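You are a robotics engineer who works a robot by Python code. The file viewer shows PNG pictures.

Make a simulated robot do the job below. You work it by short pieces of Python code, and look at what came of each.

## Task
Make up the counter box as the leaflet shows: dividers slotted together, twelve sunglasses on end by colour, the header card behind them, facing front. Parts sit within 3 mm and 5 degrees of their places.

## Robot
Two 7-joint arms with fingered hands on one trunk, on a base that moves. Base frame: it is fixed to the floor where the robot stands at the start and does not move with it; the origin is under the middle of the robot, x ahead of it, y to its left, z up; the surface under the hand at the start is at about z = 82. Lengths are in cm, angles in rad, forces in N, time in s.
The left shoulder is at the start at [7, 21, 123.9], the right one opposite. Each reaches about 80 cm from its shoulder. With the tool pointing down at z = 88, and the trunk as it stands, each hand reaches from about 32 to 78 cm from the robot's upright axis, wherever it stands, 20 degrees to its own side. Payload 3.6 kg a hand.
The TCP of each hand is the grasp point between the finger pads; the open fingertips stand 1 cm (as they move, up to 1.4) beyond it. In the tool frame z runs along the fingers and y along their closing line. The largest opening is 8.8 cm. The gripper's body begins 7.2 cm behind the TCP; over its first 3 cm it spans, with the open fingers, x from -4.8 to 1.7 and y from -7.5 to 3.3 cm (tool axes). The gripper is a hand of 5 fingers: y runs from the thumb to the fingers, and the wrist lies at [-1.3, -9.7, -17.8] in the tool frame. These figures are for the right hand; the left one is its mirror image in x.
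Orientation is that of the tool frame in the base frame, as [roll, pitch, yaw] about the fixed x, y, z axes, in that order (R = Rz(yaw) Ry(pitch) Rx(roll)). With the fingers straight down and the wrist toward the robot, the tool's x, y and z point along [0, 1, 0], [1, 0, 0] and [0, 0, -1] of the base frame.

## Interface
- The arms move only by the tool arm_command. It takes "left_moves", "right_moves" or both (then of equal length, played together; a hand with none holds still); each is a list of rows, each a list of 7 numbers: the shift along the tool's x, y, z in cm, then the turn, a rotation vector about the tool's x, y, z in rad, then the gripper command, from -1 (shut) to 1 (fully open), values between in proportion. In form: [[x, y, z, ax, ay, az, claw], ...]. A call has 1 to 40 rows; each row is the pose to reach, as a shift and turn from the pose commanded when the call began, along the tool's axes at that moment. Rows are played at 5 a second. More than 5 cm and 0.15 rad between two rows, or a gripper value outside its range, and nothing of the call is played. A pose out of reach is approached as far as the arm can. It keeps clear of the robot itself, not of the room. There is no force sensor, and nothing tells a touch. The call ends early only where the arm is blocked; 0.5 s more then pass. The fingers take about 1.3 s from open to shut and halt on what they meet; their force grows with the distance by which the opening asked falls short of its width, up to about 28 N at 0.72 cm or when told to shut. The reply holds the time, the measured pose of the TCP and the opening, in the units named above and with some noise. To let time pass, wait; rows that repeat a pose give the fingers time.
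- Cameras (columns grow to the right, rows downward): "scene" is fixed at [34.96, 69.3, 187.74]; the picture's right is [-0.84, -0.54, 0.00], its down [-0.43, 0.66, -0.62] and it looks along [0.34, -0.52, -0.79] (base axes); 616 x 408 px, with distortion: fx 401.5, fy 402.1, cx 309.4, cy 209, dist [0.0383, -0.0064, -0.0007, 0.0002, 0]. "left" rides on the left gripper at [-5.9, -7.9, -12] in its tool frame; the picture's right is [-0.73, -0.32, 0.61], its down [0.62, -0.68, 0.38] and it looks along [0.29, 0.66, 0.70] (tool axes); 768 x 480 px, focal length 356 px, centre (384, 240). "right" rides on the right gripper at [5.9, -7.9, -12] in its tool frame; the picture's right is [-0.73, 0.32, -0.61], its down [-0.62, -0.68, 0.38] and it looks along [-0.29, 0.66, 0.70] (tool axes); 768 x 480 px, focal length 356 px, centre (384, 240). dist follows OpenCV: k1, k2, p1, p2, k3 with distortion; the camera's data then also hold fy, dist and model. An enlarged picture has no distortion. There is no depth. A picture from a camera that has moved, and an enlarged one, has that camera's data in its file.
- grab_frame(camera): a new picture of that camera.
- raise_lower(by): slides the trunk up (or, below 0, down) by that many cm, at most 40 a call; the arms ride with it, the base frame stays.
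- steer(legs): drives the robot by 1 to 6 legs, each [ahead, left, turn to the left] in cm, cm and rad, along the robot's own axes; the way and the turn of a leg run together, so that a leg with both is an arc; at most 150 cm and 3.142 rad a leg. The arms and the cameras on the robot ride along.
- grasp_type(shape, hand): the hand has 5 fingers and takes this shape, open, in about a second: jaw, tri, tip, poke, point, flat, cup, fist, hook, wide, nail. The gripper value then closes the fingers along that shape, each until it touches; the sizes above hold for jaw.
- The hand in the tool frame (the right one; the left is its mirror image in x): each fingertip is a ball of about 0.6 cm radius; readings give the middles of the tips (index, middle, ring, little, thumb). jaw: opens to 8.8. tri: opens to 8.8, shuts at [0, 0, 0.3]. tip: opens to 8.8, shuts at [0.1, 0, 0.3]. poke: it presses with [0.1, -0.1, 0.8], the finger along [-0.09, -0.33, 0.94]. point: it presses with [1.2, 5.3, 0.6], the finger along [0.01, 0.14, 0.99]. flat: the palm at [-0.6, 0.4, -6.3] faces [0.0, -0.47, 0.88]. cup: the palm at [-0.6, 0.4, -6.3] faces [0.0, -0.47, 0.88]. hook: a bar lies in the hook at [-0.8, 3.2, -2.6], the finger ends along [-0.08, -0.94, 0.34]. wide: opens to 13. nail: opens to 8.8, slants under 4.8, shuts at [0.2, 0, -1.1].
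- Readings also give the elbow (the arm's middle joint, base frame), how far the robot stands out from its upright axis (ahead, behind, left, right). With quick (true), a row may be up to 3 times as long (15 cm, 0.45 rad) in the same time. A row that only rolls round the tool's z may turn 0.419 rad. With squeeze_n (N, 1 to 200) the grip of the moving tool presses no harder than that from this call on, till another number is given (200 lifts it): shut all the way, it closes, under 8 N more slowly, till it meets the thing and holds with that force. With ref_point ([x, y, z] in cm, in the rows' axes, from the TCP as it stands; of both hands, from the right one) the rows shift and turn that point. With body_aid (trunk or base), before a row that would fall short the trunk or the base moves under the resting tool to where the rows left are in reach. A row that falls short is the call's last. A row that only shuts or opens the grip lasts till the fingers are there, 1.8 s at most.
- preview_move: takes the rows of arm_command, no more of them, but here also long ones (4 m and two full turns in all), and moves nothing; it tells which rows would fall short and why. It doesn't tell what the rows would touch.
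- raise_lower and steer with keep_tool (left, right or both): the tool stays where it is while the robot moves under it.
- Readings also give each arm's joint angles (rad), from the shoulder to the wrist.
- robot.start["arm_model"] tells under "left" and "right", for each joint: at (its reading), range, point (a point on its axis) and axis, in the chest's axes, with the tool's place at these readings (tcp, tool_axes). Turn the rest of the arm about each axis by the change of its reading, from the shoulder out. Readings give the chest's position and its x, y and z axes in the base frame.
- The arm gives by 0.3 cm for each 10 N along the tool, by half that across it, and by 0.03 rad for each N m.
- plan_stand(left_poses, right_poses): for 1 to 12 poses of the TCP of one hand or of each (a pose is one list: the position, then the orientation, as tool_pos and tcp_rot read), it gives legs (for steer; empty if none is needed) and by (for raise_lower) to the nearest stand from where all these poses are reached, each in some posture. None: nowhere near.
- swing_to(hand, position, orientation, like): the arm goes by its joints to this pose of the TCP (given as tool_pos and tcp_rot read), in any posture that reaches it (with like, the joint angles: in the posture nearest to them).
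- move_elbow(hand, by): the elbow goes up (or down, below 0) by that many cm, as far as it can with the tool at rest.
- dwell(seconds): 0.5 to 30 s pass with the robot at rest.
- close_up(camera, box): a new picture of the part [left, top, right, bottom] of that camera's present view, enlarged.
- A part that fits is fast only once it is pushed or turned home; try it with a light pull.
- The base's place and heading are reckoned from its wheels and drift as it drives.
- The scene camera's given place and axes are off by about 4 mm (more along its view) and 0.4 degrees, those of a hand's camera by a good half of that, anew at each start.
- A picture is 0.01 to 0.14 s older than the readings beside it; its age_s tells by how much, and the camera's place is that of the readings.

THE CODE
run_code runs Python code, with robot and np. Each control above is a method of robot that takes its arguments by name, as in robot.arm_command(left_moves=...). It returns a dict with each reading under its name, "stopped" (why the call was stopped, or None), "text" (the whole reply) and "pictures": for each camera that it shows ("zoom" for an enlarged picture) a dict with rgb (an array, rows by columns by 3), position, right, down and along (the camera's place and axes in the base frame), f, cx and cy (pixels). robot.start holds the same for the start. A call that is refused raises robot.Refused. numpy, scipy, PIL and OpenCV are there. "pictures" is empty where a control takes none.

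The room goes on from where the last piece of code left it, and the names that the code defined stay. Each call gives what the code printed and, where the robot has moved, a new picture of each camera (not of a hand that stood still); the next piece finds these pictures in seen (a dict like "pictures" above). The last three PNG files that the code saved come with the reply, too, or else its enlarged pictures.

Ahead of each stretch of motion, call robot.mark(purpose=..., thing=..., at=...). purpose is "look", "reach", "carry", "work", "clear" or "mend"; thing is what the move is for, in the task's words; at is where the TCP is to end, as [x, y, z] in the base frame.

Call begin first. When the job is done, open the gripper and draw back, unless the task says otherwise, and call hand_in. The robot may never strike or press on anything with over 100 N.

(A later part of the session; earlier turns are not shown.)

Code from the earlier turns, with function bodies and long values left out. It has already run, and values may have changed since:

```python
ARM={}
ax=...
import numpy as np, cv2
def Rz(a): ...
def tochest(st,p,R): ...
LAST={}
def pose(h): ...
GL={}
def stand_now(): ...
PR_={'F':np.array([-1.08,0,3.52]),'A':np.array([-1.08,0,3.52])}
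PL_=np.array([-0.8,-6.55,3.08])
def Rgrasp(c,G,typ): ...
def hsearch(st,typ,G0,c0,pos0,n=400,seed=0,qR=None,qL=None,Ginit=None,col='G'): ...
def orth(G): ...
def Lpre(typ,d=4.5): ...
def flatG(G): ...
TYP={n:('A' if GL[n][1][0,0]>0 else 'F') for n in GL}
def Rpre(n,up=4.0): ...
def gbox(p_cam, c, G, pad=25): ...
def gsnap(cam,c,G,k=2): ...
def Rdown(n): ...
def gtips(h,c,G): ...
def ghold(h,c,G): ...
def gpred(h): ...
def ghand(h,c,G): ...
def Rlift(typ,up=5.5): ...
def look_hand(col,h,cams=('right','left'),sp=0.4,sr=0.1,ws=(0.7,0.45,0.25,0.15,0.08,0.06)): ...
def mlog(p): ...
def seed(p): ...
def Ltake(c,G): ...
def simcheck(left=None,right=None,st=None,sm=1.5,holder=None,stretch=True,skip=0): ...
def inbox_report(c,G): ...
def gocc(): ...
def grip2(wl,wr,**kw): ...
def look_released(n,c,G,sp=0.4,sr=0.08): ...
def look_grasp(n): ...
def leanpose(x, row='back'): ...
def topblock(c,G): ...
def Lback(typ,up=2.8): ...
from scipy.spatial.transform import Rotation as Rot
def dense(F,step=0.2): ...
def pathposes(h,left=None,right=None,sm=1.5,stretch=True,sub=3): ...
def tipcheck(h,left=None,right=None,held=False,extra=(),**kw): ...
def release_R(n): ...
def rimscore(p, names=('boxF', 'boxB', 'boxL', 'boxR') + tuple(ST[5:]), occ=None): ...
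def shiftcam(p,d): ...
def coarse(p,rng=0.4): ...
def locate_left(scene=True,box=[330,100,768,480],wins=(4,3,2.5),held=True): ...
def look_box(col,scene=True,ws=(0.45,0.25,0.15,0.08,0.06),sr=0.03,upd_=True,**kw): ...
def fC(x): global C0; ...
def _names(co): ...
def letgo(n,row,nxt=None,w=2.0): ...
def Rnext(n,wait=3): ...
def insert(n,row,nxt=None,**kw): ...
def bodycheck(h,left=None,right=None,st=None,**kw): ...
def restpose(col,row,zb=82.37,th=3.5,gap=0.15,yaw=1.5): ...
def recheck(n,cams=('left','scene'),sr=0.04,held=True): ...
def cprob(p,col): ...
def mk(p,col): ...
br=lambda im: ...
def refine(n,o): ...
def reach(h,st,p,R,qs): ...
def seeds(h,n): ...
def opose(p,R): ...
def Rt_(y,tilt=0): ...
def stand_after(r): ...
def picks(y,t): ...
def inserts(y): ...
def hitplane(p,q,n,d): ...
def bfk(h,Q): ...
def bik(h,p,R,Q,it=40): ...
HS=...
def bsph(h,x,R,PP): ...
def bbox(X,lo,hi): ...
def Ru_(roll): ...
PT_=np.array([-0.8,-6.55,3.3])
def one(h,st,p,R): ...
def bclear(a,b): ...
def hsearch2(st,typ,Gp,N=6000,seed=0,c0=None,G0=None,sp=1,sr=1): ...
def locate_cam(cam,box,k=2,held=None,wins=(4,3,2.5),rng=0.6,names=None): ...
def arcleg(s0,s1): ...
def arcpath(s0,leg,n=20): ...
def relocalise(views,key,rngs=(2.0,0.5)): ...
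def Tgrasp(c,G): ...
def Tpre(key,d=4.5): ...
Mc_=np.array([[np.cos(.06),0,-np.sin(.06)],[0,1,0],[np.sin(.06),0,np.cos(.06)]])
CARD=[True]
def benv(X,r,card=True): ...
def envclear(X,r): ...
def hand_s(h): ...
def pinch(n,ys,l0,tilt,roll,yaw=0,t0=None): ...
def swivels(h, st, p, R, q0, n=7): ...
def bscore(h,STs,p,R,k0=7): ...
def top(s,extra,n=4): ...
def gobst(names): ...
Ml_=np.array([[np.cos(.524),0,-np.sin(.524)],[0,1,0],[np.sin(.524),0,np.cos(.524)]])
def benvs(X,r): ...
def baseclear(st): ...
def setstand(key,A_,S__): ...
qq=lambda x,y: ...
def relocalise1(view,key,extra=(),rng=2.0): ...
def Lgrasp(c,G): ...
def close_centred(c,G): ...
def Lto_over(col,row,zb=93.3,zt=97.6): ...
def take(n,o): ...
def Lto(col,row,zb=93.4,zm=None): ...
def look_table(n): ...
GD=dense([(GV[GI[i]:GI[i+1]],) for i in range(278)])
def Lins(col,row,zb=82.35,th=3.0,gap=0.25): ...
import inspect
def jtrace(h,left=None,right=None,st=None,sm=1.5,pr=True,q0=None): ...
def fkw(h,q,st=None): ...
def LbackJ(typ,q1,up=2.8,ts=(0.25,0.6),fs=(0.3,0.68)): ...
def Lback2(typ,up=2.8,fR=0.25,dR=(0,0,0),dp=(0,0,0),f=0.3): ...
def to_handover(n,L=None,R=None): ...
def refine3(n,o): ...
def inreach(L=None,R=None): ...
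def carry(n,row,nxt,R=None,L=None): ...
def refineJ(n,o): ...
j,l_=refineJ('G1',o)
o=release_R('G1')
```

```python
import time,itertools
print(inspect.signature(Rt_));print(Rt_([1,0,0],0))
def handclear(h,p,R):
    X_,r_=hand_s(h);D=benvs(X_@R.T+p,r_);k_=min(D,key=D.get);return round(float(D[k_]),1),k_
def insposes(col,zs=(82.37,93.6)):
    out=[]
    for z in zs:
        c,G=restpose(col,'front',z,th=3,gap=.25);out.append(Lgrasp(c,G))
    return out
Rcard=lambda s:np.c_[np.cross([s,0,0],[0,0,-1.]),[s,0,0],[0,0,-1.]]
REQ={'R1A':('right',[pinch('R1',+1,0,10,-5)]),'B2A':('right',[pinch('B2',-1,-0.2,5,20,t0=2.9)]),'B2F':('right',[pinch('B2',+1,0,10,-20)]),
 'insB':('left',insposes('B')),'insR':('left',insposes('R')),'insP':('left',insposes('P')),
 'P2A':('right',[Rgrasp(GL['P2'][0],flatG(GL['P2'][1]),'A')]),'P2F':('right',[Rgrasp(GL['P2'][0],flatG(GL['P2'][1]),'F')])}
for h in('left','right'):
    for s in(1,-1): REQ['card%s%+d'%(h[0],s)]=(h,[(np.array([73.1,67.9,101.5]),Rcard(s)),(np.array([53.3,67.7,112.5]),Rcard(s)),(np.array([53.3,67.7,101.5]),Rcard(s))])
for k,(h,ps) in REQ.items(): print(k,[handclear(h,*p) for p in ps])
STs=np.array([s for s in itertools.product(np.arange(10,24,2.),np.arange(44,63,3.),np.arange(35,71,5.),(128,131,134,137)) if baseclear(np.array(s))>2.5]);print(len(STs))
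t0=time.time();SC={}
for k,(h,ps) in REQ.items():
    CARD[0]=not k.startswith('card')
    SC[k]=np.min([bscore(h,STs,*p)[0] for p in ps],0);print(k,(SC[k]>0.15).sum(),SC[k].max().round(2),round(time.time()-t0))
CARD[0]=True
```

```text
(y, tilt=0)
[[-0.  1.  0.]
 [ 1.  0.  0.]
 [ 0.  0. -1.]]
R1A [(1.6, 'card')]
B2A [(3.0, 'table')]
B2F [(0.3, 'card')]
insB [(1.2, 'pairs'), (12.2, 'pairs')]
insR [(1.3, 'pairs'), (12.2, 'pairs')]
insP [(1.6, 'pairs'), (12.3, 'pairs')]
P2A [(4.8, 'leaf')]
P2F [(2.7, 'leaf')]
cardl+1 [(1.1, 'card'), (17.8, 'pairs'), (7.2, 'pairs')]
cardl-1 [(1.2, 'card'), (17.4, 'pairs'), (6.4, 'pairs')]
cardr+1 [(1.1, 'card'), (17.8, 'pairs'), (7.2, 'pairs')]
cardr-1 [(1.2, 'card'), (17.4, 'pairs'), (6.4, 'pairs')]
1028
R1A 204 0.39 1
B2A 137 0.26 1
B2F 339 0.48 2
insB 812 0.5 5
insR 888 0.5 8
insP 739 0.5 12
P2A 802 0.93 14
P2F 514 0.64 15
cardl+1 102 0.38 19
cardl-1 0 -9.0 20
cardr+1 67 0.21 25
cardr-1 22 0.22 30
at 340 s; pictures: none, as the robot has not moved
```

```python
def top(s,n=8,keys=()):
    for i in np.argsort(-s)[:n]: print(STs[i],round(s[i],2),round(baseclear(STs[i]),1),{k:round(SC[k][i],2) for k in keys})
K_=list(SC)
base=np.min([SC['R1A'],np.maximum(SC['B2A'],SC['B2F']),SC['insB'],SC['insR']],0);print('pairs');top(base,8,K_)
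cd=np.max([SC[k] for k in SC if k.startswith('card')],0)
print('all');top(np.min([base,cd,SC['insP'],np.maximum(SC['P2A'],SC['P2F'])],0),8,K_)
print('B2A');top(np.min([base,SC['B2A']],0),6,K_)
s1=np.array([stand_now()])
CARD[0]=False
print({k:np.min([bscore(h,s1,*p)[0] for p in ps]).round(2) for k,(h,ps) in REQ.items() if k.startswith('card')})
CARD[0]=True
```

```text
pairs
[ 20.  53.  55. 134.] 0.36 3.4 {'R1A': np.float64(0.36), 'B2A': np.float64(0.17), 'B2F': np.float64(0.42), 'insB': np.float64(0.4), 'insR': np.float64(0.49), 'insP': np.float64(0.31), 'P2A': np.float64(0.44), 'P2F': np.float64(0.43), 'cardl+1': np.float64(-9.0), 'cardl-1': np.float64(-9.0), 'cardr+1': np.float64(-9.0), 'cardr-1': np.float64(0.08)}
[ 20.  50.  60. 134.] 0.36 3.9 {'R1A': np.float64(0.36), 'B2A': np.float64(0.16), 'B2F': np.float64(0.42), 'insB': np.float64(0.37), 'insR': np.float64(0.46), 'insP': np.float64(0.3), 'P2A': np.float64(-9.0), 'P2F': np.float64(0.49), 'cardl+1': np.float64(-9.0), 'cardl-1': np.float64(-9.0), 'cardr+1': np.float64(-9.0), 'cardr-1': np.float64(0.09)}
[ 22.  47.  65. 137.] 0.35 2.8 {'R1A': np.float64(0.35), 'B2A': np.float64(0.14), 'B2F': np.float64(0.44), 'insB': np.float64(0.36), 'insR': np.float64(0.41), 'insP': np.float64(0.32), 'P2A': np.float64(-9.0), 'P2F': np.float64(0.59), 'cardl+1': np.float64(-9.0), 'cardl-1': np.float64(-9.0), 'cardr+1': np.float64(-9.0), 'cardr-1': np.float64(0.18)}
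[ 18.  53.  55. 131.] 0.35 5.2 {'R1A': np.float64(0.36), 'B2A': np.float64(0.21), 'B2F': np.float64(0.36), 'insB': np.float64(0.35), 'insR': np.float64(0.47), 'insP': np.float64(0.27), 'P2A': np.float64(0.01), 'P2F': np.float64(0.37), 'cardl+1': np.float64(-9.0), 'cardl-1': np.float64(-9.0), 'cardr+1': np.float64(-9.0), 'cardr-1': np.float64(-9.0)}
[ 18.  56.  50. 131.] 0.35 3.4 {'R1A': np.float64(0.35), 'B2A': np.float64(0.22), 'B2F': np.float64(0.35), 'insB': np.float64(0.37), 'insR': np.float64(0.49), 'insP': np.float64(0.28), 'P2A': np.float64(0.49), 'P2F': np.float64(0.26), 'cardl+1': np.float64(-9.0), 'cardl-1': np.float64(-9.0), 'cardr+1': np.float64(-9.0), 'cardr-1': np.float64(-9.0)}
[ 22.  50.  65. 137.] 0.33 2.8 {'R1A': np.float64(0.35), 'B2A': np.float64(0.09), 'B2F': np.float64(0.44), 'insB': np.float64(0.33), 'insR': np.float64(0.43), 'insP': np.float64(0.26), 'P2A': np.float64(-9.0), 'P2F': np.float64(0.57), 'cardl+1': np.float64(-9.0), 'cardl-1': np.float64(-9.0), 'cardr+1': np.float64(-9.0), 'cardr-1': np.float64(0.17)}
[ 18.  56.  50. 128.] 0.32 3.4 {'R1A': np.float64(0.32), 'B2A': np.float64(0.19), 'B2F': np.float64(0.33), 'insB': np.float64(0.37), 'insR': np.float64(0.48), 'insP': np.float64(0.28), 'P2A': np.float64(0.18), 'P2F': np.float64(0.22), 'cardl+1': np.float64(-9.0), 'cardl-1': np.float64(-9.0), 'cardr+1': np.float64(-9.0), 'cardr-1': np.float64(-9.0)}
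[ 18.  50.  60. 131.] 0.31 5.9 {'R1A': np.float64(0.36), 'B2A': np.float64(0.2), 'B2F': np.float64(0.37), 'insB': np.float64(0.31), 'insR': np.float64(0.39), 'insP': np.float64(0.25), 'P2A': np.float64(-9.0), 'P2F': np.float64(0.45), 'cardl+1': np.float64(-9.0), 'cardl-1': np.float64(-9.0), 'cardr+1': np.float64(-9.0), 'cardr-1': np.float64(0.0)}
all
[ 20.  53.  40. 128.] 0.22 3.0 {'R1A': np.float64(0.25), 'B2A': np.float64(0.15), 'B2F': np.float64(0.3), 'insB': np.float64(0.38), 'insR': np.float64(0.46), 'insP': np.float64(0.4), 'P2A': np.float64(0.46), 'P2F': np.float64(0.09), 'cardl+1': np.float64(0.22), 'cardl-1': np.float64(-9.0), 'cardr+1': np.float64(0.04), 'cardr-1': np.float64(-9.0)}
[ 22.  44.  70. 131.] 0.2 3.0 {'R1A': np.float64(0.26), 'B2A': np.float64(0.01), 'B2F': np.float64(0.37), 'insB': np.float64(0.31), 'insR': np.float64(0.21), 'insP': np.float64(0.27), 'P2A': np.float64(-9.0), 'P2F': np.float64(0.5), 'cardl+1': np.float64(-9.0), 'cardl-1': np.float64(-9.0), 'cardr+1': np.float64(-9.0), 'cardr-1': np.float64(0.2)}
[ 22.  47.  65. 128.] 0.18 2.8 {'R1A': np.float64(0.23), 'B2A': np.float64(-9.0), 'B2F': np.float64(0.34), 'insB': np.float64(0.37), 'insR': np.float64(0.32), 'insP': np.float64(0.32), 'P2A': np.float64(-9.0), 'P2F': np.float64(0.5), 'cardl+1': np.float64(-9.0), 'cardl-1': np.float64(-9.0), 'cardr+1': np.float64(-9.0), 'cardr-1': np.float64(0.18)}
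[ 22.  47.  65. 137.] 0.18 2.8 {'R1A': np.float64(0.35), 'B2A': np.float64(0.14), 'B2F': np.float64(0.44), 'insB': np.float64(0.36), 'insR': np.float64(0.41), 'insP': np.float64(0.32), 'P2A': np.float64(-9.0), 'P2F': np.float64(0.59), 'cardl+1': np.float64(-9.0), 'cardl-1': np.float64(-9.0), 'cardr+1': np.float64(-9.0), 'cardr-1': np.float64(0.18)}
[ 22.  44.  65. 137.] 0.17 2.8 {'R1A': np.float64(0.19), 'B2A': np.float64(0.07), 'B2F': np.float64(0.42), 'insB': np.float64(0.39), 'insR': np.float64(0.34), 'insP': np.float64(0.36), 'P2A': np.float64(-9.0), 'P2F': np.float64(0.59), 'cardl+1': np.float64(-9.0), 'cardl-1': np.float64(-9.0), 'cardr+1': np.float64(-9.0), 'cardr-1': np.float64(0.17)}
[ 22.  44.  70. 137.] 0.17 3.0 {'R1A': np.float64(0.32), 'B2A': np.float64(0.16), 'B2F': np.float64(0.44), 'insB': np.float64(0.29), 'insR': np.float64(0.27), 'insP': np.float64(0.26), 'P2A': np.float64(-9.0), 'P2F': np.float64(0.64), 'cardl+1': np.float64(-9.0), 'cardl-1': np.float64(-9.0), 'cardr+1': np.float64(-9.0), 'cardr-1': np.float64(0.17)}
[ 22.  50.  65. 131.] 0.17 2.8 {'R1A': np.float64(0.26), 'B2A': np.float64(0.02), 'B2F': np.float64(0.37), 'insB': np.float64(0.33), 'insR': np.float64(0.4), 'insP': np.float64(0.25), 'P2A': np.float64(-9.0), 'P2F': np.float64(0.5), 'cardl+1': np.float64(-9.0), 'cardl-1': np.float64(-9.0), 'cardr+1': np.float64(-9.0), 'cardr-1': np.float64(0.17)}
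[ 22.  50.  65. 137.] 0.17 2.8 {'R1A': np.float64(0.35), 'B2A': np.float64(0.09), 'B2F': np.float64(0.44), 'insB': np.float64(0.33), 'insR': np.float64(0.43), 'insP': np.float64(0.26), 'P2A': np.float64(-9.0), 'P2F': np.float64(0.57), 'cardl+1': np.float64(-9.0), 'cardl-1': np.float64(-9.0), 'cardr+1': np.float64(-9.0), 'cardr-1': np.float64(0.17)}
B2A
[ 16.  56.  55. 128.] 0.24 3.9 {'R1A': np.float64(0.31), 'B2A': np.float64(0.24), 'B2F': np.float64(0.32), 'insB': np.float64(0.24), 'insR': np.float64(0.46), 'insP': np.float64(0.15), 'P2A': np.float64(0.44), 'P2F': np.float64(0.31), 'cardl+1': np.float64(-9.0), 'cardl-1': np.float64(-9.0), 'cardr+1': np.float64(-9.0), 'cardr-1': np.float64(0.01)}
[ 16.  56.  55. 131.] 0.23 3.9 {'R1A': np.float64(0.33), 'B2A': np.float64(0.23), 'B2F': np.float64(0.34), 'insB': np.float64(0.24), 'insR': np.float64(0.47), 'insP': np.float64(0.15), 'P2A': np.float64(0.46), 'P2F': np.float64(0.27), 'cardl+1': np.float64(-9.0), 'cardl-1': np.float64(-9.0), 'cardr+1': np.float64(-9.0), 'cardr-1': np.float64(-9.0)}
[ 18.  56.  45. 128.] 0.22 3.8 {'R1A': np.float64(0.29), 'B2A': np.float64(0.22), 'B2F': np.float64(0.31), 'insB': np.float64(0.46), 'insR': np.float64(0.49), 'insP': np.float64(0.36), 'P2A': np.float64(0.36), 'P2F': np.float64(0.13), 'cardl+1': np.float64(-9.0), 'cardl-1': np.float64(-9.0), 'cardr+1': np.float64(-9.0), 'cardr-1': np.float64(-9.0)}
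[ 18.  56.  55. 134.] 0.22 2.7 {'R1A': np.float64(0.37), 'B2A': np.float64(0.22), 'B2F': np.float64(0.39), 'insB': np.float64(0.29), 'insR': np.float64(0.49), 'insP': np.float64(0.2), 'P2A': np.float64(0.49), 'P2F': np.float64(0.36), 'cardl+1': np.float64(-9.0), 'cardl-1': np.float64(-9.0), 'cardr+1': np.float64(-9.0), 'cardr-1': np.float64(0.03)}
[ 16.  56.  50. 128.] 0.22 4.7 {'R1A': np.float64(0.27), 'B2A': np.float64(0.22), 'B2F': np.float64(0.29), 'insB': np.float64(0.33), 'insR': np.float64(0.48), 'insP': np.float64(0.24), 'P2A': np.float64(0.49), 'P2F': np.float64(0.16), 'cardl+1': np.float64(-9.0), 'cardl-1': np.float64(-9.0), 'cardr+1': np.float64(-9.0), 'cardr-1': np.float64(-9.0)}
[ 18.  56.  50. 131.] 0.22 3.4 {'R1A': np.float64(0.35), 'B2A': np.float64(0.22), 'B2F': np.float64(0.35), 'insB': np.float64(0.37), 'insR': np.float64(0.49), 'insP': np.float64(0.28), 'P2A': np.float64(0.49), 'P2F': np.float64(0.26), 'cardl+1': np.float64(-9.0), 'cardl-1': np.float64(-9.0), 'cardr+1': np.float64(-9.0), 'cardr-1': np.float64(-9.0)}
{'cardl+1': np.float64(-9.0), 'cardl-1': np.float64(-9.0), 'cardr+1': np.float64(0.24), 'cardr-1': np.float64(-9.0)}
at 340 s; pictures: none, as the robot has not moved
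```

```python
S5=np.array([18,55,52,131.]);print(baseclear(S5))
def sols(h,st,p,R,n=150,k0=7,seed=0,pr=True):
    pc,Rc=tochest(st,np.array(p,float),R);lo,hi=ARM[h]['rng'].T
    Q_,err,m,x,Rx_,PP=bik(h,pc,Rc,np.random.default_rng(seed).uniform(lo,hi,(n,7)),it=60);X_,r_=bsph(h,x,Rx_,PP);M=Rz(st[2]);X_=X_@M.T+np.array([st[0],st[1],st[3]])
    ca=benv(X_[:,:k0],r_[:k0]);out=[]
    for i in np.argsort(-np.minimum(m,ca/10)):
        if err[i]<0.1 and all(np.abs(Q_[i]-o_[0]).max()>0.5 for o_ in out):
            out.append((Q_[i],m[i],ca[i],X_[i,2]))
            if pr: print('  ',Q_[i].round(2).tolist(),'m %.2f env %.1f'%(m[i],ca[i]),'elbow',X_[i,2].round(0))
    return out
print(ARM['right']['rng'].round(2).tolist())
for k in('R1A','B2A','B2F','insB','insR'):
    h,ps=REQ[k]
    for p in ps: print(k,p[0].round(1));sols(h,S5,*p)
```

```text
3.930095856753603
[[-1.15, 2.97], [-0.4, 2.57], [-2.57, 2.57], [0.03, 2.51], [-2.86, 2.86], [-1.41, 1.41], [-3.0, 3.0]]
R1A [85.6 76.8 85.6]
   [1.26, 0.78, -2.12, 0.87, -0.56, 0.38, 1.87] m 0.42 env 3.6 elbow [ 68.  52. 122.]
   [1.19, 0.8, -1.96, 0.87, 2.36, -0.41, -1.16] m 0.42 env 3.5 elbow [ 68.  52. 121.]
   [0.98, 0.82, -1.46, 0.87, -1.27, 0.55, 2.16] m 0.42 env 2.9 elbow [ 67.  50. 118.]
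   [0.94, 0.82, -1.38, 0.87, 1.8, -0.58, -0.97] m 0.42 env 2.6 elbow [ 67.  50. 118.]
   [1.26, 0.05, 2.12, 0.86, -0.96, -0.98, -2.12] m 0.41 env 2.0 elbow [ 60.  67. 120.]
   [1.25, 0.05, 2.11, 0.87, 2.19, 0.99, 1.03] m 0.42 env 2.0 elbow [ 59.  67. 120.]
   [0.76, 0.76, -0.93, 0.87, -1.66, 0.72, 2.19] m 0.42 env 1.3 elbow [ 65.  49. 115.]
   [0.65, 0.69, -0.62, 0.87, 1.26, -0.84, -0.98] m 0.42 env 0.3 elbow [ 63.  50. 113.]
   [0.6, 0.61, -0.4, 0.87, -2.04, 0.92, 2.11] m 0.42 env -0.5 elbow [ 62.  50. 111.]
   [0.56, 0.43, 0.03, 0.87, 0.77, -1.07, -1.16] m 0.34 env -1.6 elbow [ 60.  53. 109.]
B2A [84.3 70.8 85.2]
   [1.3, 0.68, -2.14, 0.86, -1.45, 1.12, -0.36] m 0.30 env 2.8 elbow [ 67.  56. 123.]
   [1.31, 0.68, -2.15, 0.87, 1.7, -1.11, 2.78] m 0.22 env 2.8 elbow [ 67.  56. 123.]
   [1.29, -0.05, 2.12, 0.87, 1.05, 0.95, -1.24] m 0.35 env 1.4 elbow [ 58.  70. 121.]
   [1.29, -0.05, 2.11, 0.86, -2.09, -0.95, 1.9] m 0.35 env 1.4 elbow [ 58.  70. 121.]
   [1.01, -0.11, 1.44, 0.87, 1.73, 1.25, -1.3] m 0.16 env 0.0 elbow [ 55.  68. 115.]
   [0.99, -0.1, 1.38, 0.86, -1.37, -1.27, 1.84] m 0.14 env -0.1 elbow [ 55.  68. 115.]
B2F [84.5 71.  85.5]
   [1.3, 0.87, -2.09, 1.04, 1.87, -0.53, -0.65] m 0.48 env 3.9 elbow [ 69.  50. 124.]
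   [1.29, 0.87, -2.07, 1.04, -1.29, 0.54, 2.49] m 0.50 env 3.9 elbow [ 69.  50. 124.]
   [0.97, 0.91, -1.45, 1.04, 1.47, -0.75, -0.62] m 0.59 env 3.1 elbow [ 67.  47. 120.]
   [1.36, 0.01, 2.21, 1.04, 1.85, 0.86, 1.07] m 0.35 env 2.6 elbow [ 59.  69. 123.]
   [1.35, 0.01, 2.19, 1.04, -1.28, -0.88, -2.07] m 0.37 env 2.5 elbow [ 59.  69. 123.]
   [0.76, 0.87, -1.03, 1.04, -1.9, 0.9, 2.48] m 0.52 env 2.5 elbow [ 66.  47. 116.]
   [0.72, 0.85, -0.93, 1.04, 1.19, -0.93, -0.68] m 0.48 env 2.1 elbow [ 65.  47. 116.]
   [1.04, -0.1, 1.58, 1.04, 2.35, 1.17, 1.27] m 0.24 env 0.9 elbow [ 55.  68. 115.]
   [0.55, 0.71, -0.48, 1.04, -2.22, 1.1, 2.35] m 0.31 env 0.4 elbow [ 63.  47. 112.]
   [0.52, 0.65, -0.35, 1.04, 0.83, -1.15, -0.84] m 0.26 env -0.1 elbow [ 62.  48. 111.]
   [0.51, 0.29, 0.33, 1.04, 0.27, -1.35, -1.18] m 0.06 env -1.6 elbow [ 57.  55. 107.]
insB [45.5 61.8 96. ]
   [1.12, -0.03, -1.74, 1.72, -1.63, 0.96, 2.34] m 0.38 env 13.7 elbow [ 25.  93. 117.]
   [1.15, -0.03, -1.76, 1.72, 1.53, -0.94, -0.8] m 0.37 env 13.8 elbow [ 26.  93. 118.]
   [1.59, -0.21, -2.16, 1.72, -1.04, 0.45, 2.15] m 0.19 env 15.8 elbow [ 31.  91. 130.]
insB [ 45.5  61.8 107.2]
   [1.46, -0.04, -1.68, 1.86, -1.36, 0.93, 2.47] m 0.36 env 24.3 elbow [ 28.  95. 127.]
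   [1.46, -0.04, -1.68, 1.86, 1.78, -0.93, -0.67] m 0.36 env 24.3 elbow [ 28.  95. 128.]
   [1.89, -0.16, -2.0, 1.86, -0.77, 0.52, 2.14] m 0.24 env 26.5 elbow [ 29.  91. 139.]
insR [45.3 76.2 96. ]
   [1.4, 0.2, -1.93, 1.64, -1.12, 0.85, 1.84] m 0.56 env 19.4 elbow [ 22.  99. 125.]
   [1.47, 0.17, -2.01, 1.64, 2.12, -0.79, -1.35] m 0.55 env 19.6 elbow [ 22.  99. 127.]
insR [ 45.3  76.2 107.2]
   [1.78, 0.19, -1.99, 1.78, -0.77, 0.82, 1.82] m 0.58 env 29.0 elbow [ 22.  99. 136.]
   [1.77, 0.2, -1.98, 1.78, 2.36, -0.83, -1.31] m 0.50 env 29.0 elbow [ 22.  99. 136.]
   [2.25, -0.21, -2.54, 1.78, -2.68, -0.71, -2.27] m 0.03 env 30.1 elbow [ 27.  88. 148.]
at 340 s; pictures: none, as the robot has not moved
```

```python
def bsolve(h,st,p,R,q0,it=40):
    M=Rz(st[2]);o_=np.array([st[0],st[1],st[3]]);Q_,err,m,x,Rx_,PP=bik(h,(p-o_)@M,M.T@R,np.tile(q0,(len(p),1)) if np.ndim(q0)==1 else q0,it=it);X_,r_=bsph(h,x,Rx_,PP)
    return Q_,err,m,X_@M.T+o_,r_
def hsearch2(st,n,grasp,qR,qL,lo,hi,N=6000,seed=0,c0=None,G0=None,sp=0,sr=0,wd=0.06):
    rng=np.random.default_rng(seed);c_,G_=GL[n];G_=flatG(G_);pr=G_.T@(grasp[0]-c_);Rr=G_.T@grasp[1];pl,Rl=Lgrasp(np.zeros(3),np.eye(3))
    if c0 is None: C=rng.uniform(lo,hi,(N,3));Gs=Rot.random(N,random_state=seed).as_matrix()
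    else: C=np.clip(c0+rng.normal(0,sp,(N,3)),lo,hi);Gs=Rot.from_rotvec(rng.normal(0,sr,(N,3))).as_matrix()@G0
    k=(Gs[:,2,1]<0.55)&((Gs@Rr)[:,2,2]<0.2);C=C[k];Gs=Gs[k]
    QR,eR,mR,XR,rR=bsolve('right',st,C+Gs@pr,Gs@Rr,qR);k=(eR<0.1)&(mR>0.15);C,Gs,QR,mR,XR=C[k],Gs[k],QR[k],mR[k],XR[k]
    QL,eL,mL,XL,rL=bsolve('left',st,C+Gs@pl,Gs@Rl,qL);Q2,e2,m2,X2,_=bsolve('left',st,C+Gs@(pl-4.5*Rl[:,2]),Gs@Rl,QL,it=20)
    env=np.minimum(benv(XR,rR),benv(XL,rL));slf=(np.linalg.norm(XR[:,:,None]-XL[:,None],axis=-1)-rR[:,None]-rL[None]).min((1,2))
    dist=np.linalg.norm(QR-qR,axis=1)+np.linalg.norm(QL-qL,axis=1)
    s=np.where((eL<0.1)&(e2<0.1),np.min([mR,mL,m2,env/12,slf/7,np.full(len(C),0.45)],0)-wd*dist,-9)
    return [(s[i],C[i],Gs[i],QR[i],QL[i],mR[i],min(mL[i],m2[i]),env[i],slf[i]) for i in np.argsort(-s)[:6]]
def hopt(st,n,grasp,qR,qL,lo,hi,wd=0.06):
    b=hsearch2(st,n,grasp,qR,qL,lo,hi,N=20000,wd=wd)[0]
    for sp,sr in((3,.25),(1.5,.12),(0.8,.06)):
        b2=hsearch2(st,n,grasp,qR,qL,lo,hi,N=1500,c0=b[1],G0=b[2],sp=sp,sr=sr,wd=wd)[0]
        if b2[0]>b[0]: b=b2
    print('s %.2f'%b[0],'c',b[1].round(1),'f',b[2][:,0].round(2),'l',b[2][:,1].round(2),'\n  qR',b[3].round(2).tolist(),'qL',b[4].round(2).tolist(),'m %.2f %.2f env %.1f self %.1f'%b[5:]);return b
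GR5={'R1':REQ['R1A'][1][0],'B2':REQ['B2A'][1][0],'B2F':REQ['B2F'][1][0]}
qLi=np.array([1.46,-0.04,-1.68,1.86,-1.36,0.93,2.47]);lo_,hi_=[42,50,102],[70,85,118];HB={}
t0=time.time()
for k,q in [('R1',[1.26,0.78,-2.12,0.87,-0.56,0.38,1.87]),('R1',[1.19,0.8,-1.96,0.87,2.36,-0.41,-1.16]),('B2',[1.3,0.68,-2.14,0.86,-1.45,1.12,-0.36]),('B2',[1.31,0.68,-2.15,0.87,1.7,-1.11,2.78]),('B2F',[1.3,0.87,-2.09,1.04,1.87,-0.53,-0.65]),('B2F',[1.29,0.87,-2.07,1.04,-1.29,0.54,2.49])]:
    print(k,q);HB[k,q[4]>0]=hopt(S5,k[:2],GR5[k],np.array(q),qLi,lo_,hi_)
print(time.time()-t0)
```

```text
R1 [1.26, 0.78, -2.12, 0.87, -0.56, 0.38, 1.87]
s 0.21 c [ 62.9  83.1 102.3] f [-0.15 -0.65 -0.74] l [ 0.98  0.03 -0.22] 
  qR [1.68, 1.08, -1.99, 1.85, -1.2, 0.96, -0.21] qL [1.5, 0.33, -1.91, 1.87, -2.16, 0.38, 1.43] m 0.46 0.46 env 7.2 self 5.5
R1 [1.19, 0.8, -1.96, 0.87, 2.36, -0.41, -1.16]
s 0.19 c [ 51.8  85.  102. ] f [-0.52 -0.65 -0.55] l [ 0.85 -0.35 -0.39] 
  qR [1.51, 0.95, -1.78, 2.05, 1.79, -0.92, -2.55] qL [1.3, 0.65, -1.57, 1.84, -1.07, 0.92, 0.22] m 0.45 0.47 env 8.6 self 5.5
B2 [1.3, 0.68, -2.14, 0.86, -1.45, 1.12, -0.36]
s 0.32 c [ 54.   81.3 105.2] f [-0.25 -0.75 -0.61] l [ 0.65  0.34 -0.68] 
  qR [1.52, 1.14, -1.9, 1.86, -0.7, 0.94, -0.54] qL [1.8, 0.13, -1.81, 1.93, -1.62, 0.91, 1.85] m 0.47 0.45 env 7.4 self 4.0
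B2 [1.31, 0.68, -2.15, 0.87, 1.7, -1.11, 2.78]
s 0.33 c [ 55.2  85.  103.1] f [-0.18 -0.72 -0.67] l [ 0.66  0.41 -0.62] 
  qR [1.38, 1.02, -1.77, 1.7, 2.39, -0.96, 2.51] qL [1.73, 0.16, -1.85, 1.91, -1.8, 0.91, 1.91] m 0.45 0.45 env 5.9 self 4.0
B2F [1.3, 0.87, -2.09, 1.04, 1.87, -0.53, -0.65]
s 0.34 c [ 65.6  83.8 112.3] f [ 0.11 -0.86 -0.49] l [ 0.81  0.37 -0.47] 
  qR [1.61, 1.06, -1.68, 1.54, 2.39, -0.96, -0.71] qL [1.68, 0.16, -1.66, 1.75, -1.89, 0.72, 1.99] m 0.45 0.56 env 5.4 self 6.9
B2F [1.29, 0.87, -2.07, 1.04, -1.29, 0.54, 2.49]
s 0.35 c [ 55.1  75.  102. ] f [ 0.01 -0.97 -0.24] l [ 0.55  0.2  -0.81] 
  qR [1.44, 1.1, -1.9, 1.67, -0.53, 0.96, 2.41] qL [1.54, 0.15, -1.68, 1.86, -1.67, 0.81, 2.14] m 0.46 0.53 env 6.0 self 6.9
41.13749980926514
at 340 s; pictures: none, as the robot has not moved
```

```python
S5=np.array([18.5,55,53,133.6]);print(baseclear(S5))
def hclear(h,p,R,skip=('table',)):
    X_,r_=hand_s(h);D=benvs(X_@R.T+p,r_);return {k:round(float(v),1) for k,v in sorted(D.items(),key=lambda a:a[1])[:4] if k not in skip}
for n,ys,q0 in(('R1',1,[1.19,0.8,-1.96,0.87,2.36,-0.41,-1.16]),('B2',1,[1.3,0.87,-2.09,1.04,1.87,-0.53,-0.65])):
  for tilt in(-5,0,5,10):
    for roll in((-12,-8,-4,0) if n=='R1' else (-28,-24,-20,-16)):
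        p,R_1=pinch(n,ys,0,tilt,roll);Q_,e,m,X_,r_=bsolve('right',S5,p[None],R_1[None],np.array(q0))
        print(n,tilt,roll,hclear('right',p,R_1),'arm e %.2f m %.2f env %.1f'%(e[0],m[0],benv(X_[0,:7],r_[:7])),Q_[0].round(2).tolist())
```

```text
3.514681000042639
R1 -5 -12 {'wall': 1.2, 'frame': 1.4, 'leaf': 3.5} arm e 2.47 m -0.02 env 3.2 [1.03, 0.63, -1.64, 0.43, 2.3, -0.85, -1.17]
R1 -5 -8 {'wall': 1.1, 'frame': 1.6, 'leaf': 2.1} arm e 2.35 m 0.07 env 2.4 [0.99, 0.69, -1.56, 0.52, 2.29, -0.8, -1.21]
R1 -5 -4 {'leaf': 0.8, 'wall': 1.1, 'frame': 1.8, 'leafback': 3.1} arm e 1.77 m -0.01 env 1.5 [0.95, 0.66, -1.44, 0.44, 2.3, -0.84, -1.32]
R1 -5 0 {'leaf': -0.5, 'wall': 1.1, 'leafback': 1.8, 'frame': 2.0} arm e 1.43 m -0.06 env 0.8 [0.92, 0.65, -1.32, 0.39, 2.31, -0.87, -1.42]
R1 0 -12 {'frame': 1.4, 'wall': 2.7, 'leaf': 3.6, 'card': 3.7} arm e 0.23 m -0.26 env 3.8 [1.04, 0.5, -1.7, 0.19, 2.37, -0.86, -1.31]
R1 0 -8 {'frame': 1.6, 'leaf': 2.2, 'wall': 2.7, 'card': 3.7} arm e 0.00 m -0.16 env 3.1 [1.01, 0.57, -1.62, 0.29, 2.37, -0.82, -1.34]
R1 0 -4 {'leaf': 0.9, 'frame': 1.8, 'wall': 2.7, 'leafback': 3.2} arm e 0.00 m -0.07 env 2.0 [0.98, 0.63, -1.52, 0.38, 2.36, -0.78, -1.38]
R1 0 0 {'leaf': -0.4, 'leafback': 1.8, 'frame': 2.0, 'wall': 2.7} arm e 0.00 m -0.03 env 1.1 [0.93, 0.66, -1.4, 0.42, 2.36, -0.77, -1.45]
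R1 5 -12 {'frame': 1.4, 'card': 2.6, 'leaf': 4.0} arm e 0.00 m 0.12 env 4.5 [1.11, 0.66, -1.9, 0.57, 2.36, -0.63, -1.16]
R1 5 -8 {'frame': 1.6, 'card': 2.6, 'leaf': 2.6} arm e 0.00 m 0.17 env 3.5 [1.07, 0.71, -1.8, 0.62, 2.36, -0.59, -1.22]
R1 5 -4 {'leaf': 1.3, 'frame': 1.8, 'card': 2.6, 'leafback': 3.4} arm e 0.00 m 0.20 env 2.6 [1.01, 0.74, -1.67, 0.65, 2.36, -0.58, -1.29]
R1 5 0 {'leaf': -0.1, 'frame': 2.0, 'leafback': 2.1, 'card': 2.7} arm e 0.00 m 0.21 env 1.9 [0.94, 0.77, -1.52, 0.66, 2.36, -0.57, -1.38]
R1 10 -12 {'frame': 1.3, 'card': 1.5, 'leaf': 4.4} arm e 0.00 m 0.29 env 4.0 [1.18, 0.71, -2.05, 0.74, 2.33, -0.46, -1.07]
R1 10 -8 {'card': 1.6, 'frame': 1.6, 'leaf': 3.1} arm e 0.00 m 0.33 env 3.7 [1.14, 0.75, -1.96, 0.78, 2.36, -0.42, -1.16]
R1 10 -4 {'card': 1.6, 'frame': 1.8, 'leaf': 1.8, 'leafback': 3.9} arm e 0.00 m 0.35 env 3.4 [1.07, 0.79, -1.81, 0.8, 2.36, -0.41, -1.24]
R1 10 0 {'leaf': 0.6, 'card': 1.6, 'frame': 2.0, 'leafback': 2.6} arm e 0.00 m 0.36 env 2.9 [0.98, 0.82, -1.64, 0.81, 2.36, -0.41, -1.34]
B2 -5 -28 {'wall': 2.3, 'leaf': 3.3, 'card': 3.6} arm e 0.11 m -0.26 env 4.0 [1.07, 0.51, -1.92, 0.19, 2.29, -1.02, -1.07]
B2 -5 -24 {'leaf': 1.9, 'wall': 2.3, 'card': 3.6} arm e 0.00 m -0.02 env 2.8 [1.09, 0.64, -1.87, 0.43, 2.25, -0.92, -1.02]
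B2 -5 -20 {'leaf': 0.5, 'wall': 2.3, 'leafback': 2.7} arm e 0.00 m 0.08 env 1.9 [1.08, 0.71, -1.83, 0.53, 2.27, -0.85, -1.05]
B2 -5 -16 {'leaf': -0.9, 'leafback': 1.4, 'wall': 2.4, 'card': 3.6} arm e 0.00 m 0.15 env 1.3 [1.06, 0.76, -1.79, 0.6, 2.31, -0.81, -1.1]
B2 0 -28 {'card': 2.4, 'leaf': 3.7, 'wall': 3.9} arm e 0.00 m 0.14 env 4.3 [1.15, 0.67, -1.96, 0.59, 2.11, -0.83, -0.87]
B2 0 -24 {'card': 2.4, 'leaf': 2.4, 'wall': 3.9} arm e 0.00 m 0.22 env 3.5 [1.14, 0.73, -1.94, 0.67, 2.13, -0.77, -0.89]
B2 0 -20 {'leaf': 1.1, 'card': 2.4, 'leafback': 3.2} arm e 0.00 m 0.28 env 2.9 [1.13, 0.79, -1.9, 0.73, 2.16, -0.71, -0.94]
B2 0 -16 {'leaf': -0.2, 'leafback': 1.8, 'card': 2.4} arm e 0.00 m 0.33 env 2.4 [1.1, 0.83, -1.85, 0.78, 2.2, -0.67, -1.0]
B2 5 -28 {'card': 1.3, 'leaf': 4.3, 'wall': 5.5} arm e 0.00 m 0.31 env 4.8 [1.2, 0.73, -2.04, 0.76, 1.99, -0.72, -0.75]
B2 5 -24 {'card': 1.3, 'leaf': 3.1, 'leafback': 5.1} arm e 0.00 m 0.38 env 4.4 [1.19, 0.78, -2.01, 0.83, 2.01, -0.65, -0.78]
B2 5 -20 {'card': 1.3, 'leaf': 1.9, 'leafback': 3.8} arm e 0.00 m 0.42 env 3.9 [1.17, 0.83, -1.97, 0.87, 2.04, -0.6, -0.83]
B2 5 -16 {'leaf': 0.7, 'card': 1.3, 'leafback': 2.5} arm e 0.00 m 0.46 env 3.5 [1.14, 0.87, -1.92, 0.91, 2.08, -0.55, -0.89]
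B2 10 -28 {'card': 0.3, 'leaf': 5.0, 'frame': 5.7} arm e 0.00 m 0.44 env 4.1 [1.23, 0.77, -2.07, 0.89, 1.82, -0.64, -0.61]
B2 10 -24 {'card': 0.3, 'leaf': 3.8, 'leafback': 5.7} arm e 0.00 m 0.49 env 4.1 [1.23, 0.81, -2.07, 0.94, 1.85, -0.56, -0.64]
B2 10 -20 {'card': 0.3, 'leaf': 2.7, 'leafback': 4.5} arm e 0.00 m 0.50 env 4.1 [1.22, 0.85, -2.06, 0.99, 1.9, -0.49, -0.68]
B2 10 -16 {'card': 0.3, 'leaf': 1.7, 'leafback': 3.3} arm e 0.00 m 0.55 env 3.9 [1.19, 0.9, -2.02, 1.02, 1.94, -0.43, -0.75]
at 340 s; pictures: none, as the robot has not moved
```

```python
for st_ in (S5,np.array([18,56,52,131.])):
 print(st_)
 for tilt in(0,5,10,15):
    for roll in(8,12,16,20):
        p,R_1=pinch('B2',-1,0,tilt,roll);Q_,e,m,X_,r_=bsolve('right',st_,np.tile(p,(2,1)),np.tile(R_1,(2,1,1)),np.array([[1.31,0.68,-2.15,0.87,1.7,-1.11,2.78],[1.3,0.68,-2.14,0.86,-1.45,1.12,-0.36]]))
        print(tilt,roll,hclear('right',p,R_1),'e',e.round(2),'m',m.round(2),'env',benv(X_[:,:7],r_[:7]).round(1),Q_[0].round(2).tolist())
import matplotlib;matplotlib.use('Agg');import matplotlib.pyplot as plt
fig,ax=plt.subplots(2,2,figsize=(14,8));ax[0,0].scatter(GD[:,1],GD[:,2],c=GD[:,0],s=2);ax[0,1].scatter(GD[:,1],GD[:,0],c=GD[:,2],s=2)
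m=np.abs(GD[:,1])<0.25;ax[1,0].scatter(GD[m,0],GD[m,2],s=3);m=np.abs(np.abs(GD[:,1])-0.8)<0.2;ax[1,1].scatter(GD[m,0],GD[m,2],c=GD[m,1],s=3)
for a in ax.flat: a.set_aspect('equal');a.grid()
plt.savefig('a.png',dpi=90);plt.close()
```

```text
[ 18.5  55.   53.  133.6]
0 8 {'frame': -0.1, 'wall': 1.7, 'leaf': 4.1} e [1.06 1.15] m [-0.12 -0.08] env [2.2 2.3] [1.13, 0.42, -2.13, 0.33, 1.82, -1.34, 2.49]
0 12 {'frame': 1.2, 'wall': 1.7, 'leaf': 3.7} e [0. 0.] m [-0.14 -0.14] env [2.7 2.7] [1.13, 0.43, -2.12, 0.31, 1.85, -1.3, 2.45]
0 16 {'wall': 1.7, 'frame': 2.6, 'leaf': 3.3} e [0. 0.] m [0.1 0.1] env [3.5 3.5] [1.19, 0.55, -2.14, 0.55, 1.85, -1.2, 2.55]
0 20 {'wall': 1.7, 'leaf': 3.0, 'frame': 4.0} e [0. 0.] m [0.22 0.22] env [4. 4.] [1.22, 0.62, -2.13, 0.67, 1.84, -1.12, 2.58]
5 8 {'frame': -0.1, 'wall': 2.8, 'card': 3.2} e [0. 0.] m [-0.09 -0.09] env [1.5 1.5] [1.14, 0.41, -2.14, 0.36, 1.75, -1.31, 2.6]
5 12 {'frame': 1.3, 'wall': 2.8, 'card': 3.3, 'leaf': 3.8} e [0. 0.] m [0.13 0.13] env [2.3 2.3] [1.2, 0.52, -2.16, 0.58, 1.75, -1.22, 2.69]
5 16 {'frame': 2.6, 'wall': 2.9, 'leaf': 3.4, 'card': 3.4} e [0. 0.] m [0.26 0.26] env [2.9 2.9] [1.23, 0.6, -2.15, 0.71, 1.73, -1.15, 2.74]
5 20 {'wall': 2.9, 'leaf': 3.0, 'card': 3.5} e [0. 0.] m [0.24 0.33] env [3.2 3.2] [1.24, 0.66, -2.14, 0.8, 1.71, -1.08, 2.76]
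10 8 {'frame': 0.4, 'card': 1.7, 'wall': 4.1} e [0. 0.] m [0.13 0.13] env [0.9 0.9] [1.19, 0.48, -2.17, 0.58, 1.65, -1.26, 2.81]
10 12 {'frame': 1.6, 'card': 1.8, 'leaf': 3.8} e [0. 0.] m [0.14 0.22] env [1.6 1.6] [1.22, 0.56, -2.16, 0.72, 1.63, -1.19, 2.87]
10 16 {'card': 1.9, 'frame': 2.9, 'leaf': 3.5} e [0. 0.] m [0.1  0.29] env [2.1 2.1] [1.24, 0.63, -2.15, 0.82, 1.61, -1.12, 2.91]
10 20 {'card': 1.9, 'leaf': 3.2, 'wall': 4.1} e [0. 0.] m [0.07 0.35] env [2.4 2.4] [1.24, 0.69, -2.12, 0.9, 1.58, -1.06, 2.94]
15 8 {'card': 0.1, 'frame': 1.1, 'leaf': 4.2} e [0. 0.] m [0.03 0.18] env [0.2 0.2] [1.2, 0.51, -2.17, 0.7, 1.54, -1.24, 2.97]
15 12 {'card': 0.2, 'frame': 2.2, 'leaf': 3.8} e [0.48 0.  ] m [0.   0.24] env [0.7 0.8] [1.22, 0.58, -2.15, 0.81, 1.51, -1.18, 3.0]
15 16 {'card': 0.3, 'frame': 3.3, 'leaf': 3.5} e [1.42 0.  ] m [0.  0.3] env [1.2 1.2] [1.23, 0.65, -2.11, 0.9, 1.47, -1.12, 3.0]
15 20 {'card': 0.4, 'leaf': 3.1, 'frame': 4.5} e [2.15 0.  ] m [0.   0.36] env [1.5 1.5] [1.22, 0.71, -2.06, 0.97, 1.42, -1.07, 3.0]
[ 18.  56.  52. 131.]
0 8 {'frame': -0.1, 'wall': 1.7, 'leaf': 4.1} e [0. 0.] m [-0.07 -0.07] env [2.4 2.4] [1.19, 0.44, -2.15, 0.38, 1.81, -1.38, 2.49]
0 12 {'frame': 1.2, 'wall': 1.7, 'leaf': 3.7} e [0. 0.] m [0.12 0.12] env [3.2 3.2] [1.25, 0.55, -2.17, 0.58, 1.82, -1.29, 2.57]
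0 16 {'wall': 1.7, 'frame': 2.6, 'leaf': 3.3} e [0. 0.] m [0.2  0.19] env [3.7 3.7] [1.28, 0.62, -2.17, 0.71, 1.81, -1.22, 2.6]
0 20 {'wall': 1.7, 'leaf': 3.0, 'frame': 4.0} e [0. 0.] m [0.26 0.26] env [4. 4.] [1.3, 0.68, -2.15, 0.8, 1.8, -1.15, 2.62]
5 8 {'frame': -0.1, 'wall': 2.8, 'card': 3.2} e [0. 0.] m [0.1 0.1] env [1.9 1.9] [1.26, 0.52, -2.19, 0.61, 1.73, -1.31, 2.7]
5 12 {'frame': 1.3, 'wall': 2.8, 'card': 3.3, 'leaf': 3.8} e [0. 0.] m [0.17 0.17] env [2.5 2.5] [1.29, 0.59, -2.18, 0.74, 1.72, -1.24, 2.74]
5 16 {'frame': 2.6, 'wall': 2.9, 'leaf': 3.4, 'card': 3.4} e [0. 0.] m [0.23 0.23] env [2.9 2.9] [1.31, 0.66, -2.17, 0.83, 1.7, -1.18, 2.77]
5 20 {'wall': 2.9, 'leaf': 3.0, 'card': 3.5} e [0. 0.] m [0.21 0.3 ] env [3.2 3.2] [1.32, 0.72, -2.15, 0.91, 1.69, -1.11, 2.79]
10 8 {'frame': 0.4, 'card': 1.7, 'wall': 4.1} e [0. 0.] m [0.13 0.13] env [1.1 1.1] [1.28, 0.55, -2.2, 0.74, 1.63, -1.28, 2.86]
10 12 {'frame': 1.6, 'card': 1.8, 'leaf': 3.8} e [0. 0.] m [0.1  0.19] env [1.6 1.6] [1.3, 0.62, -2.18, 0.85, 1.61, -1.22, 2.9]
10 16 {'card': 1.9, 'frame': 2.9, 'leaf': 3.5} e [0. 0.] m [0.07 0.26] env [2. 2.] [1.32, 0.68, -2.16, 0.93, 1.58, -1.16, 2.93]
10 20 {'card': 1.9, 'leaf': 3.2, 'wall': 4.1} e [0. 0.] m [0.05 0.32] env [2.3 2.3] [1.32, 0.74, -2.14, 1.0, 1.56, -1.1, 2.95]
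15 8 {'card': 0.1, 'frame': 1.1, 'leaf': 4.2} e [0.11 0.  ] m [0.   0.15] env [0.2 0.2] [1.29, 0.58, -2.19, 0.84, 1.52, -1.27, 3.0]
15 12 {'card': 0.2, 'frame': 2.2, 'leaf': 3.8} e [1.03 0.  ] m [0.   0.21] env [0.7 0.8] [1.3, 0.64, -2.16, 0.93, 1.49, -1.21, 3.0]
15 16 {'card': 0.3, 'frame': 3.3, 'leaf': 3.5} e [1.76 0.  ] m [0.   0.27] env [1.1 1.2] [1.3, 0.7, -2.12, 1.0, 1.44, -1.16, 3.0]
15 20 {'card': 0.4, 'leaf': 3.1, 'frame': 4.5} e [2.33 0.  ] m [0.   0.32] env [1.4 1.5] [1.29, 0.76, -2.07, 1.07, 1.4, -1.12, 3.0]
Traceback (most recent call last):
  File "code241", line 7, in <module>
    import matplotlib;matplotlib.use('Agg');import matplotlib.pyplot as plt
    ^^^^^^^^^^^^^^^^^
ModuleNotFoundError: No module named 'matplotlib'
at 340 s; pictures: none, as the robot has not moved
```

```python
S5=np.array([18.3,55.3,53,133.6]);print(baseclear(S5))
PIN5={'R1':dict(ys=1,l0=0,tilt=8,roll=-7,t0=3.3),'B2':dict(ys=-1,l0=0,tilt=4,roll=16,t0=3.0)}
GR5={n:pinch(n,**PIN5[n]) for n in PIN5}
qB=np.array([1.23,0.6,-2.15,0.71,1.73,-1.15,2.74]);lo_,hi_=[46,60,106],[64,79,116]
HB={}
for n in('R1','B2'): HB[n]=hopt(S5,n,GR5[n],qB,qLi,lo_,hi_,wd=0.05)
HB['R1b']=hopt(S5,'R1',GR5['R1'],np.array([1.14,0.75,-1.96,0.78,2.36,-0.42,-1.16]),qLi,lo_,hi_,wd=0.04)
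```

```text
3.3954533516588654
s 0.31 c [ 59.7  78.7 108.8] f [-0.39 -0.54 -0.75] l [ 0.84  0.13 -0.53] 
  qR [1.67, 1.36, -2.02, 1.94, 2.37, -0.94, 2.54] qL [1.68, 0.09, -1.74, 1.9, -1.76, 0.92, 1.46] m 0.46 0.45 env 11.1 self 5.4
s 0.32 c [ 52.8  76.6 106. ] f [-0.29 -0.76 -0.58] l [ 0.63  0.3  -0.72] 
  qR [1.57, 1.26, -2.03, 1.96, 2.43, -0.97, 2.56] qL [1.76, 0.03, -1.8, 1.96, -1.65, 0.93, 1.96] m 0.43 0.43 env 8.0 self 4.4
s 0.26 c [ 59.6  79.  106. ] f [-0.52 -0.3  -0.8 ] l [ 0.84  0.02 -0.55] 
  qR [1.51, 1.45, -2.07, 2.05, -0.62, 0.55, -0.82] qL [1.69, 0.05, -1.83, 1.86, -1.73, 0.93, 1.19] m 0.47 0.45 env 7.4 self 5.4
at 340 s; pictures: none, as the robot has not moved
```

```python
def xst(sa,sb,p,R):
    # pose given at stand sa -> the same arm pose at stand sb
    M=Rz(sb[2]-sa[2]);return M@(np.array(p,float)-[sa[0],sa[1],sa[3]])+[sb[0],sb[1],sb[3]],M@R
S1=np.array(stand_now())
pD5=np.array([69,70,112.]);pD,RD_=xst(S5,S1,pD5,GR5['R1'][1]);print(pD.round(1),RD_[:,1].round(2),RD_[:,2].round(2))
sols('right',S1,pD,RD_)
p0,R0=pose('right');R=[dict(p=p0-4.5*R0[:,2],v=2.6),dict(p=pD,R=RD_,w=3.4)]
L=Lto('G','front',93.6);_=jtrace('right',L,R)
```

```text
[ 56.8  39.9 109.2] [ 0.48  0.87 -0.12] [ 0.06 -0.17 -0.98]
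   [-0.65, 1.69, 0.5, 2.2, 1.39, -0.87, 0.06] m 0.31 env 37.3 elbow [ 37.  10. 133.]
   [1.95, 1.5, -2.07, 2.2, 1.36, -0.95, 0.04] m 0.31 env 37.0 elbow [ 36.   9. 131.]
   [-0.35, 2.07, -0.01, 2.2, 1.51, -0.48, 0.14] m 0.31 env 38.4 elbow [ 38.  14. 144.]
   [0.57, 1.47, -0.62, 2.2, 1.33, -1.06, 0.01] m 0.31 env 36.5 elbow [ 36.   9. 128.]
   [1.38, 1.51, -1.47, 2.2, 1.35, -0.98, 0.03] m 0.31 env 36.9 elbow [ 36.   9. 130.]
   [2.32, -0.21, 2.45, 2.2, -1.36, -0.97, -2.59] m 0.11 env 35.6 elbow [ 40.  49. 150.]
   [2.33, -0.2, 2.46, 2.2, 1.78, 0.95, 0.54] m 0.10 env 35.7 elbow [ 40.  49. 150.]
   [-0.42, 2.48, -0.2, 2.2, 2.11, -0.04, -0.26] m 0.08 env 38.6 elbow [ 39.  23. 152.]
   [-0.42, 2.5, -0.21, 2.2, -0.66, 0.03, 2.52] m 0.06 env 38.6 elbow [ 39.  23. 152.]
   [-0.43, 2.52, -0.21, 2.2, 0.04, 0.02, 1.82] m 0.05 env 38.6 elbow [ 39.  24. 152.]
   [-0.43, 2.53, -0.22, 2.2, 0.61, 0.03, 1.26] m 0.03 env 38.6 elbow [ 39.  24. 152.]
   [-0.43, 2.54, -0.22, 2.2, -2.38, -0.03, -2.03] m 0.03 env 38.6 elbow [ 39.  24. 152.]
   [-0.35, 2.13, -0.04, 2.2, -1.61, 0.42, -2.99] m 0.01 env 38.5 elbow [ 38.  15. 145.]
[ 0.91  1.43 -1.5   1.92  2.57 -0.43 -0.44] 0.005 0.29
[ 0.77  1.46 -1.31  1.9   2.54 -0.5  -0.39] 0.002 0.32
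[ 0.69  1.48 -1.18  1.89  2.46 -0.55 -0.34] 0.001 0.4
[ 0.67  1.49 -1.1   1.92  2.3  -0.58 -0.24] 0.0 0.56
[ 0.67  1.5  -1.04  1.95  2.13 -0.62 -0.15] 0.0 0.56
[ 0.67  1.51 -0.99  1.98  1.98 -0.67 -0.08] 0.0 0.53
[ 0.68  1.51 -0.95  2.02  1.85 -0.72 -0.03] 0.0 0.5
[ 0.69  1.51 -0.92  2.05  1.74 -0.78  0.01] 0.0 0.46
[ 0.7   1.51 -0.88  2.09  1.63 -0.84  0.03] 0.0 0.43
[ 0.72  1.5  -0.86  2.12  1.53 -0.9   0.04] 0.0 0.39
[ 0.74  1.5  -0.85  2.16  1.44 -0.96  0.04] 0.0 0.36
[ 0.77  1.49 -0.85  2.19  1.37 -1.01  0.03] 0.0 0.32
[ 0.78  1.49 -0.85  2.2   1.34 -1.03  0.02] 0.0 0.31
at 340 s; pictures: none, as the robot has not moved
```

```python
pD5=np.array([73,73,112.5]);pD,RD_=xst(S5,S1,pD5,GR5['R1'][1]);print(pD.round(1))
p0,R0=pose('right');R=[dict(p=p0-4.5*R0[:,2],v=2.6),dict(p=pD,R=RD_,w=3.4)]
L=Lto('G','front',93.6);Qs=jtrace('right',L,R,pr=False);print(Qs[-1].round(2));Qs=jtrace('left',L,R,pr=False);print(Qs[-1].round(2))
carry('G1','front',None,R=R,L=L)
```

```text
[ 61.8  40.5 109.8]
[ 1.02  1.37 -1.03  2.    1.38 -1.08 -0.09]
[ 1.63  0.44 -1.84  1.76 -1.08  0.81  2.25]
sim min [Lmarg Lenv Rmarg Renv self g-hand g-env] [ 0.4  10.81  0.29 10.75  8.03  0.66  1.05] at [ 0  0  0  0  0  0 12] of 13
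left tips/held vs standing pairs: min [9.89 0.89] at [39 39] of 40 start [9.93 8.01]
t 343.2
left [ 45.42  65.42 106.95] y [0.041, -0.999, 0.002] z [0.046, 0.0, -0.999] w 1.06 q [1.335, 0.475, -1.471, 1.778, -1.386, 1.077, 2.386]
right [ 61.72  40.42 109.62] y [0.485, 0.867, -0.116] z [0.062, -0.167, -0.984] w 3.4 q [1.525, 1.41, -1.593, 2.011, 1.438, -0.976, -0.075]
box edges [12, 12] rms 0.49 corr [ 0.14 -0.07  0.07] [47.97, 67.617, 0.013]
by the hand: centre [ -3.57  -1.71 100.51] low part u -5.50..-1.16 v -2.93..-0.54 zmin 93.51 rot [ 0.1 -2.2  1.6]
gfit [('left', '121/260', 0.041), ('scene', '124/260', 0.05)] moved [0.1, -0.12, -0.22] [0.6, 0.7, 3.0] sd [0.01, 0.01, 0.02] [0.1, 0.1, 0.3]
centre [ -3.48  -1.85 100.3 ] low part u -5.46..-1.09 v -3.15..-0.57 zmin 93.28 rot [ 0.8 -1.4  4.6]
at 343 s; pictures: scene, right, left, a.png
```

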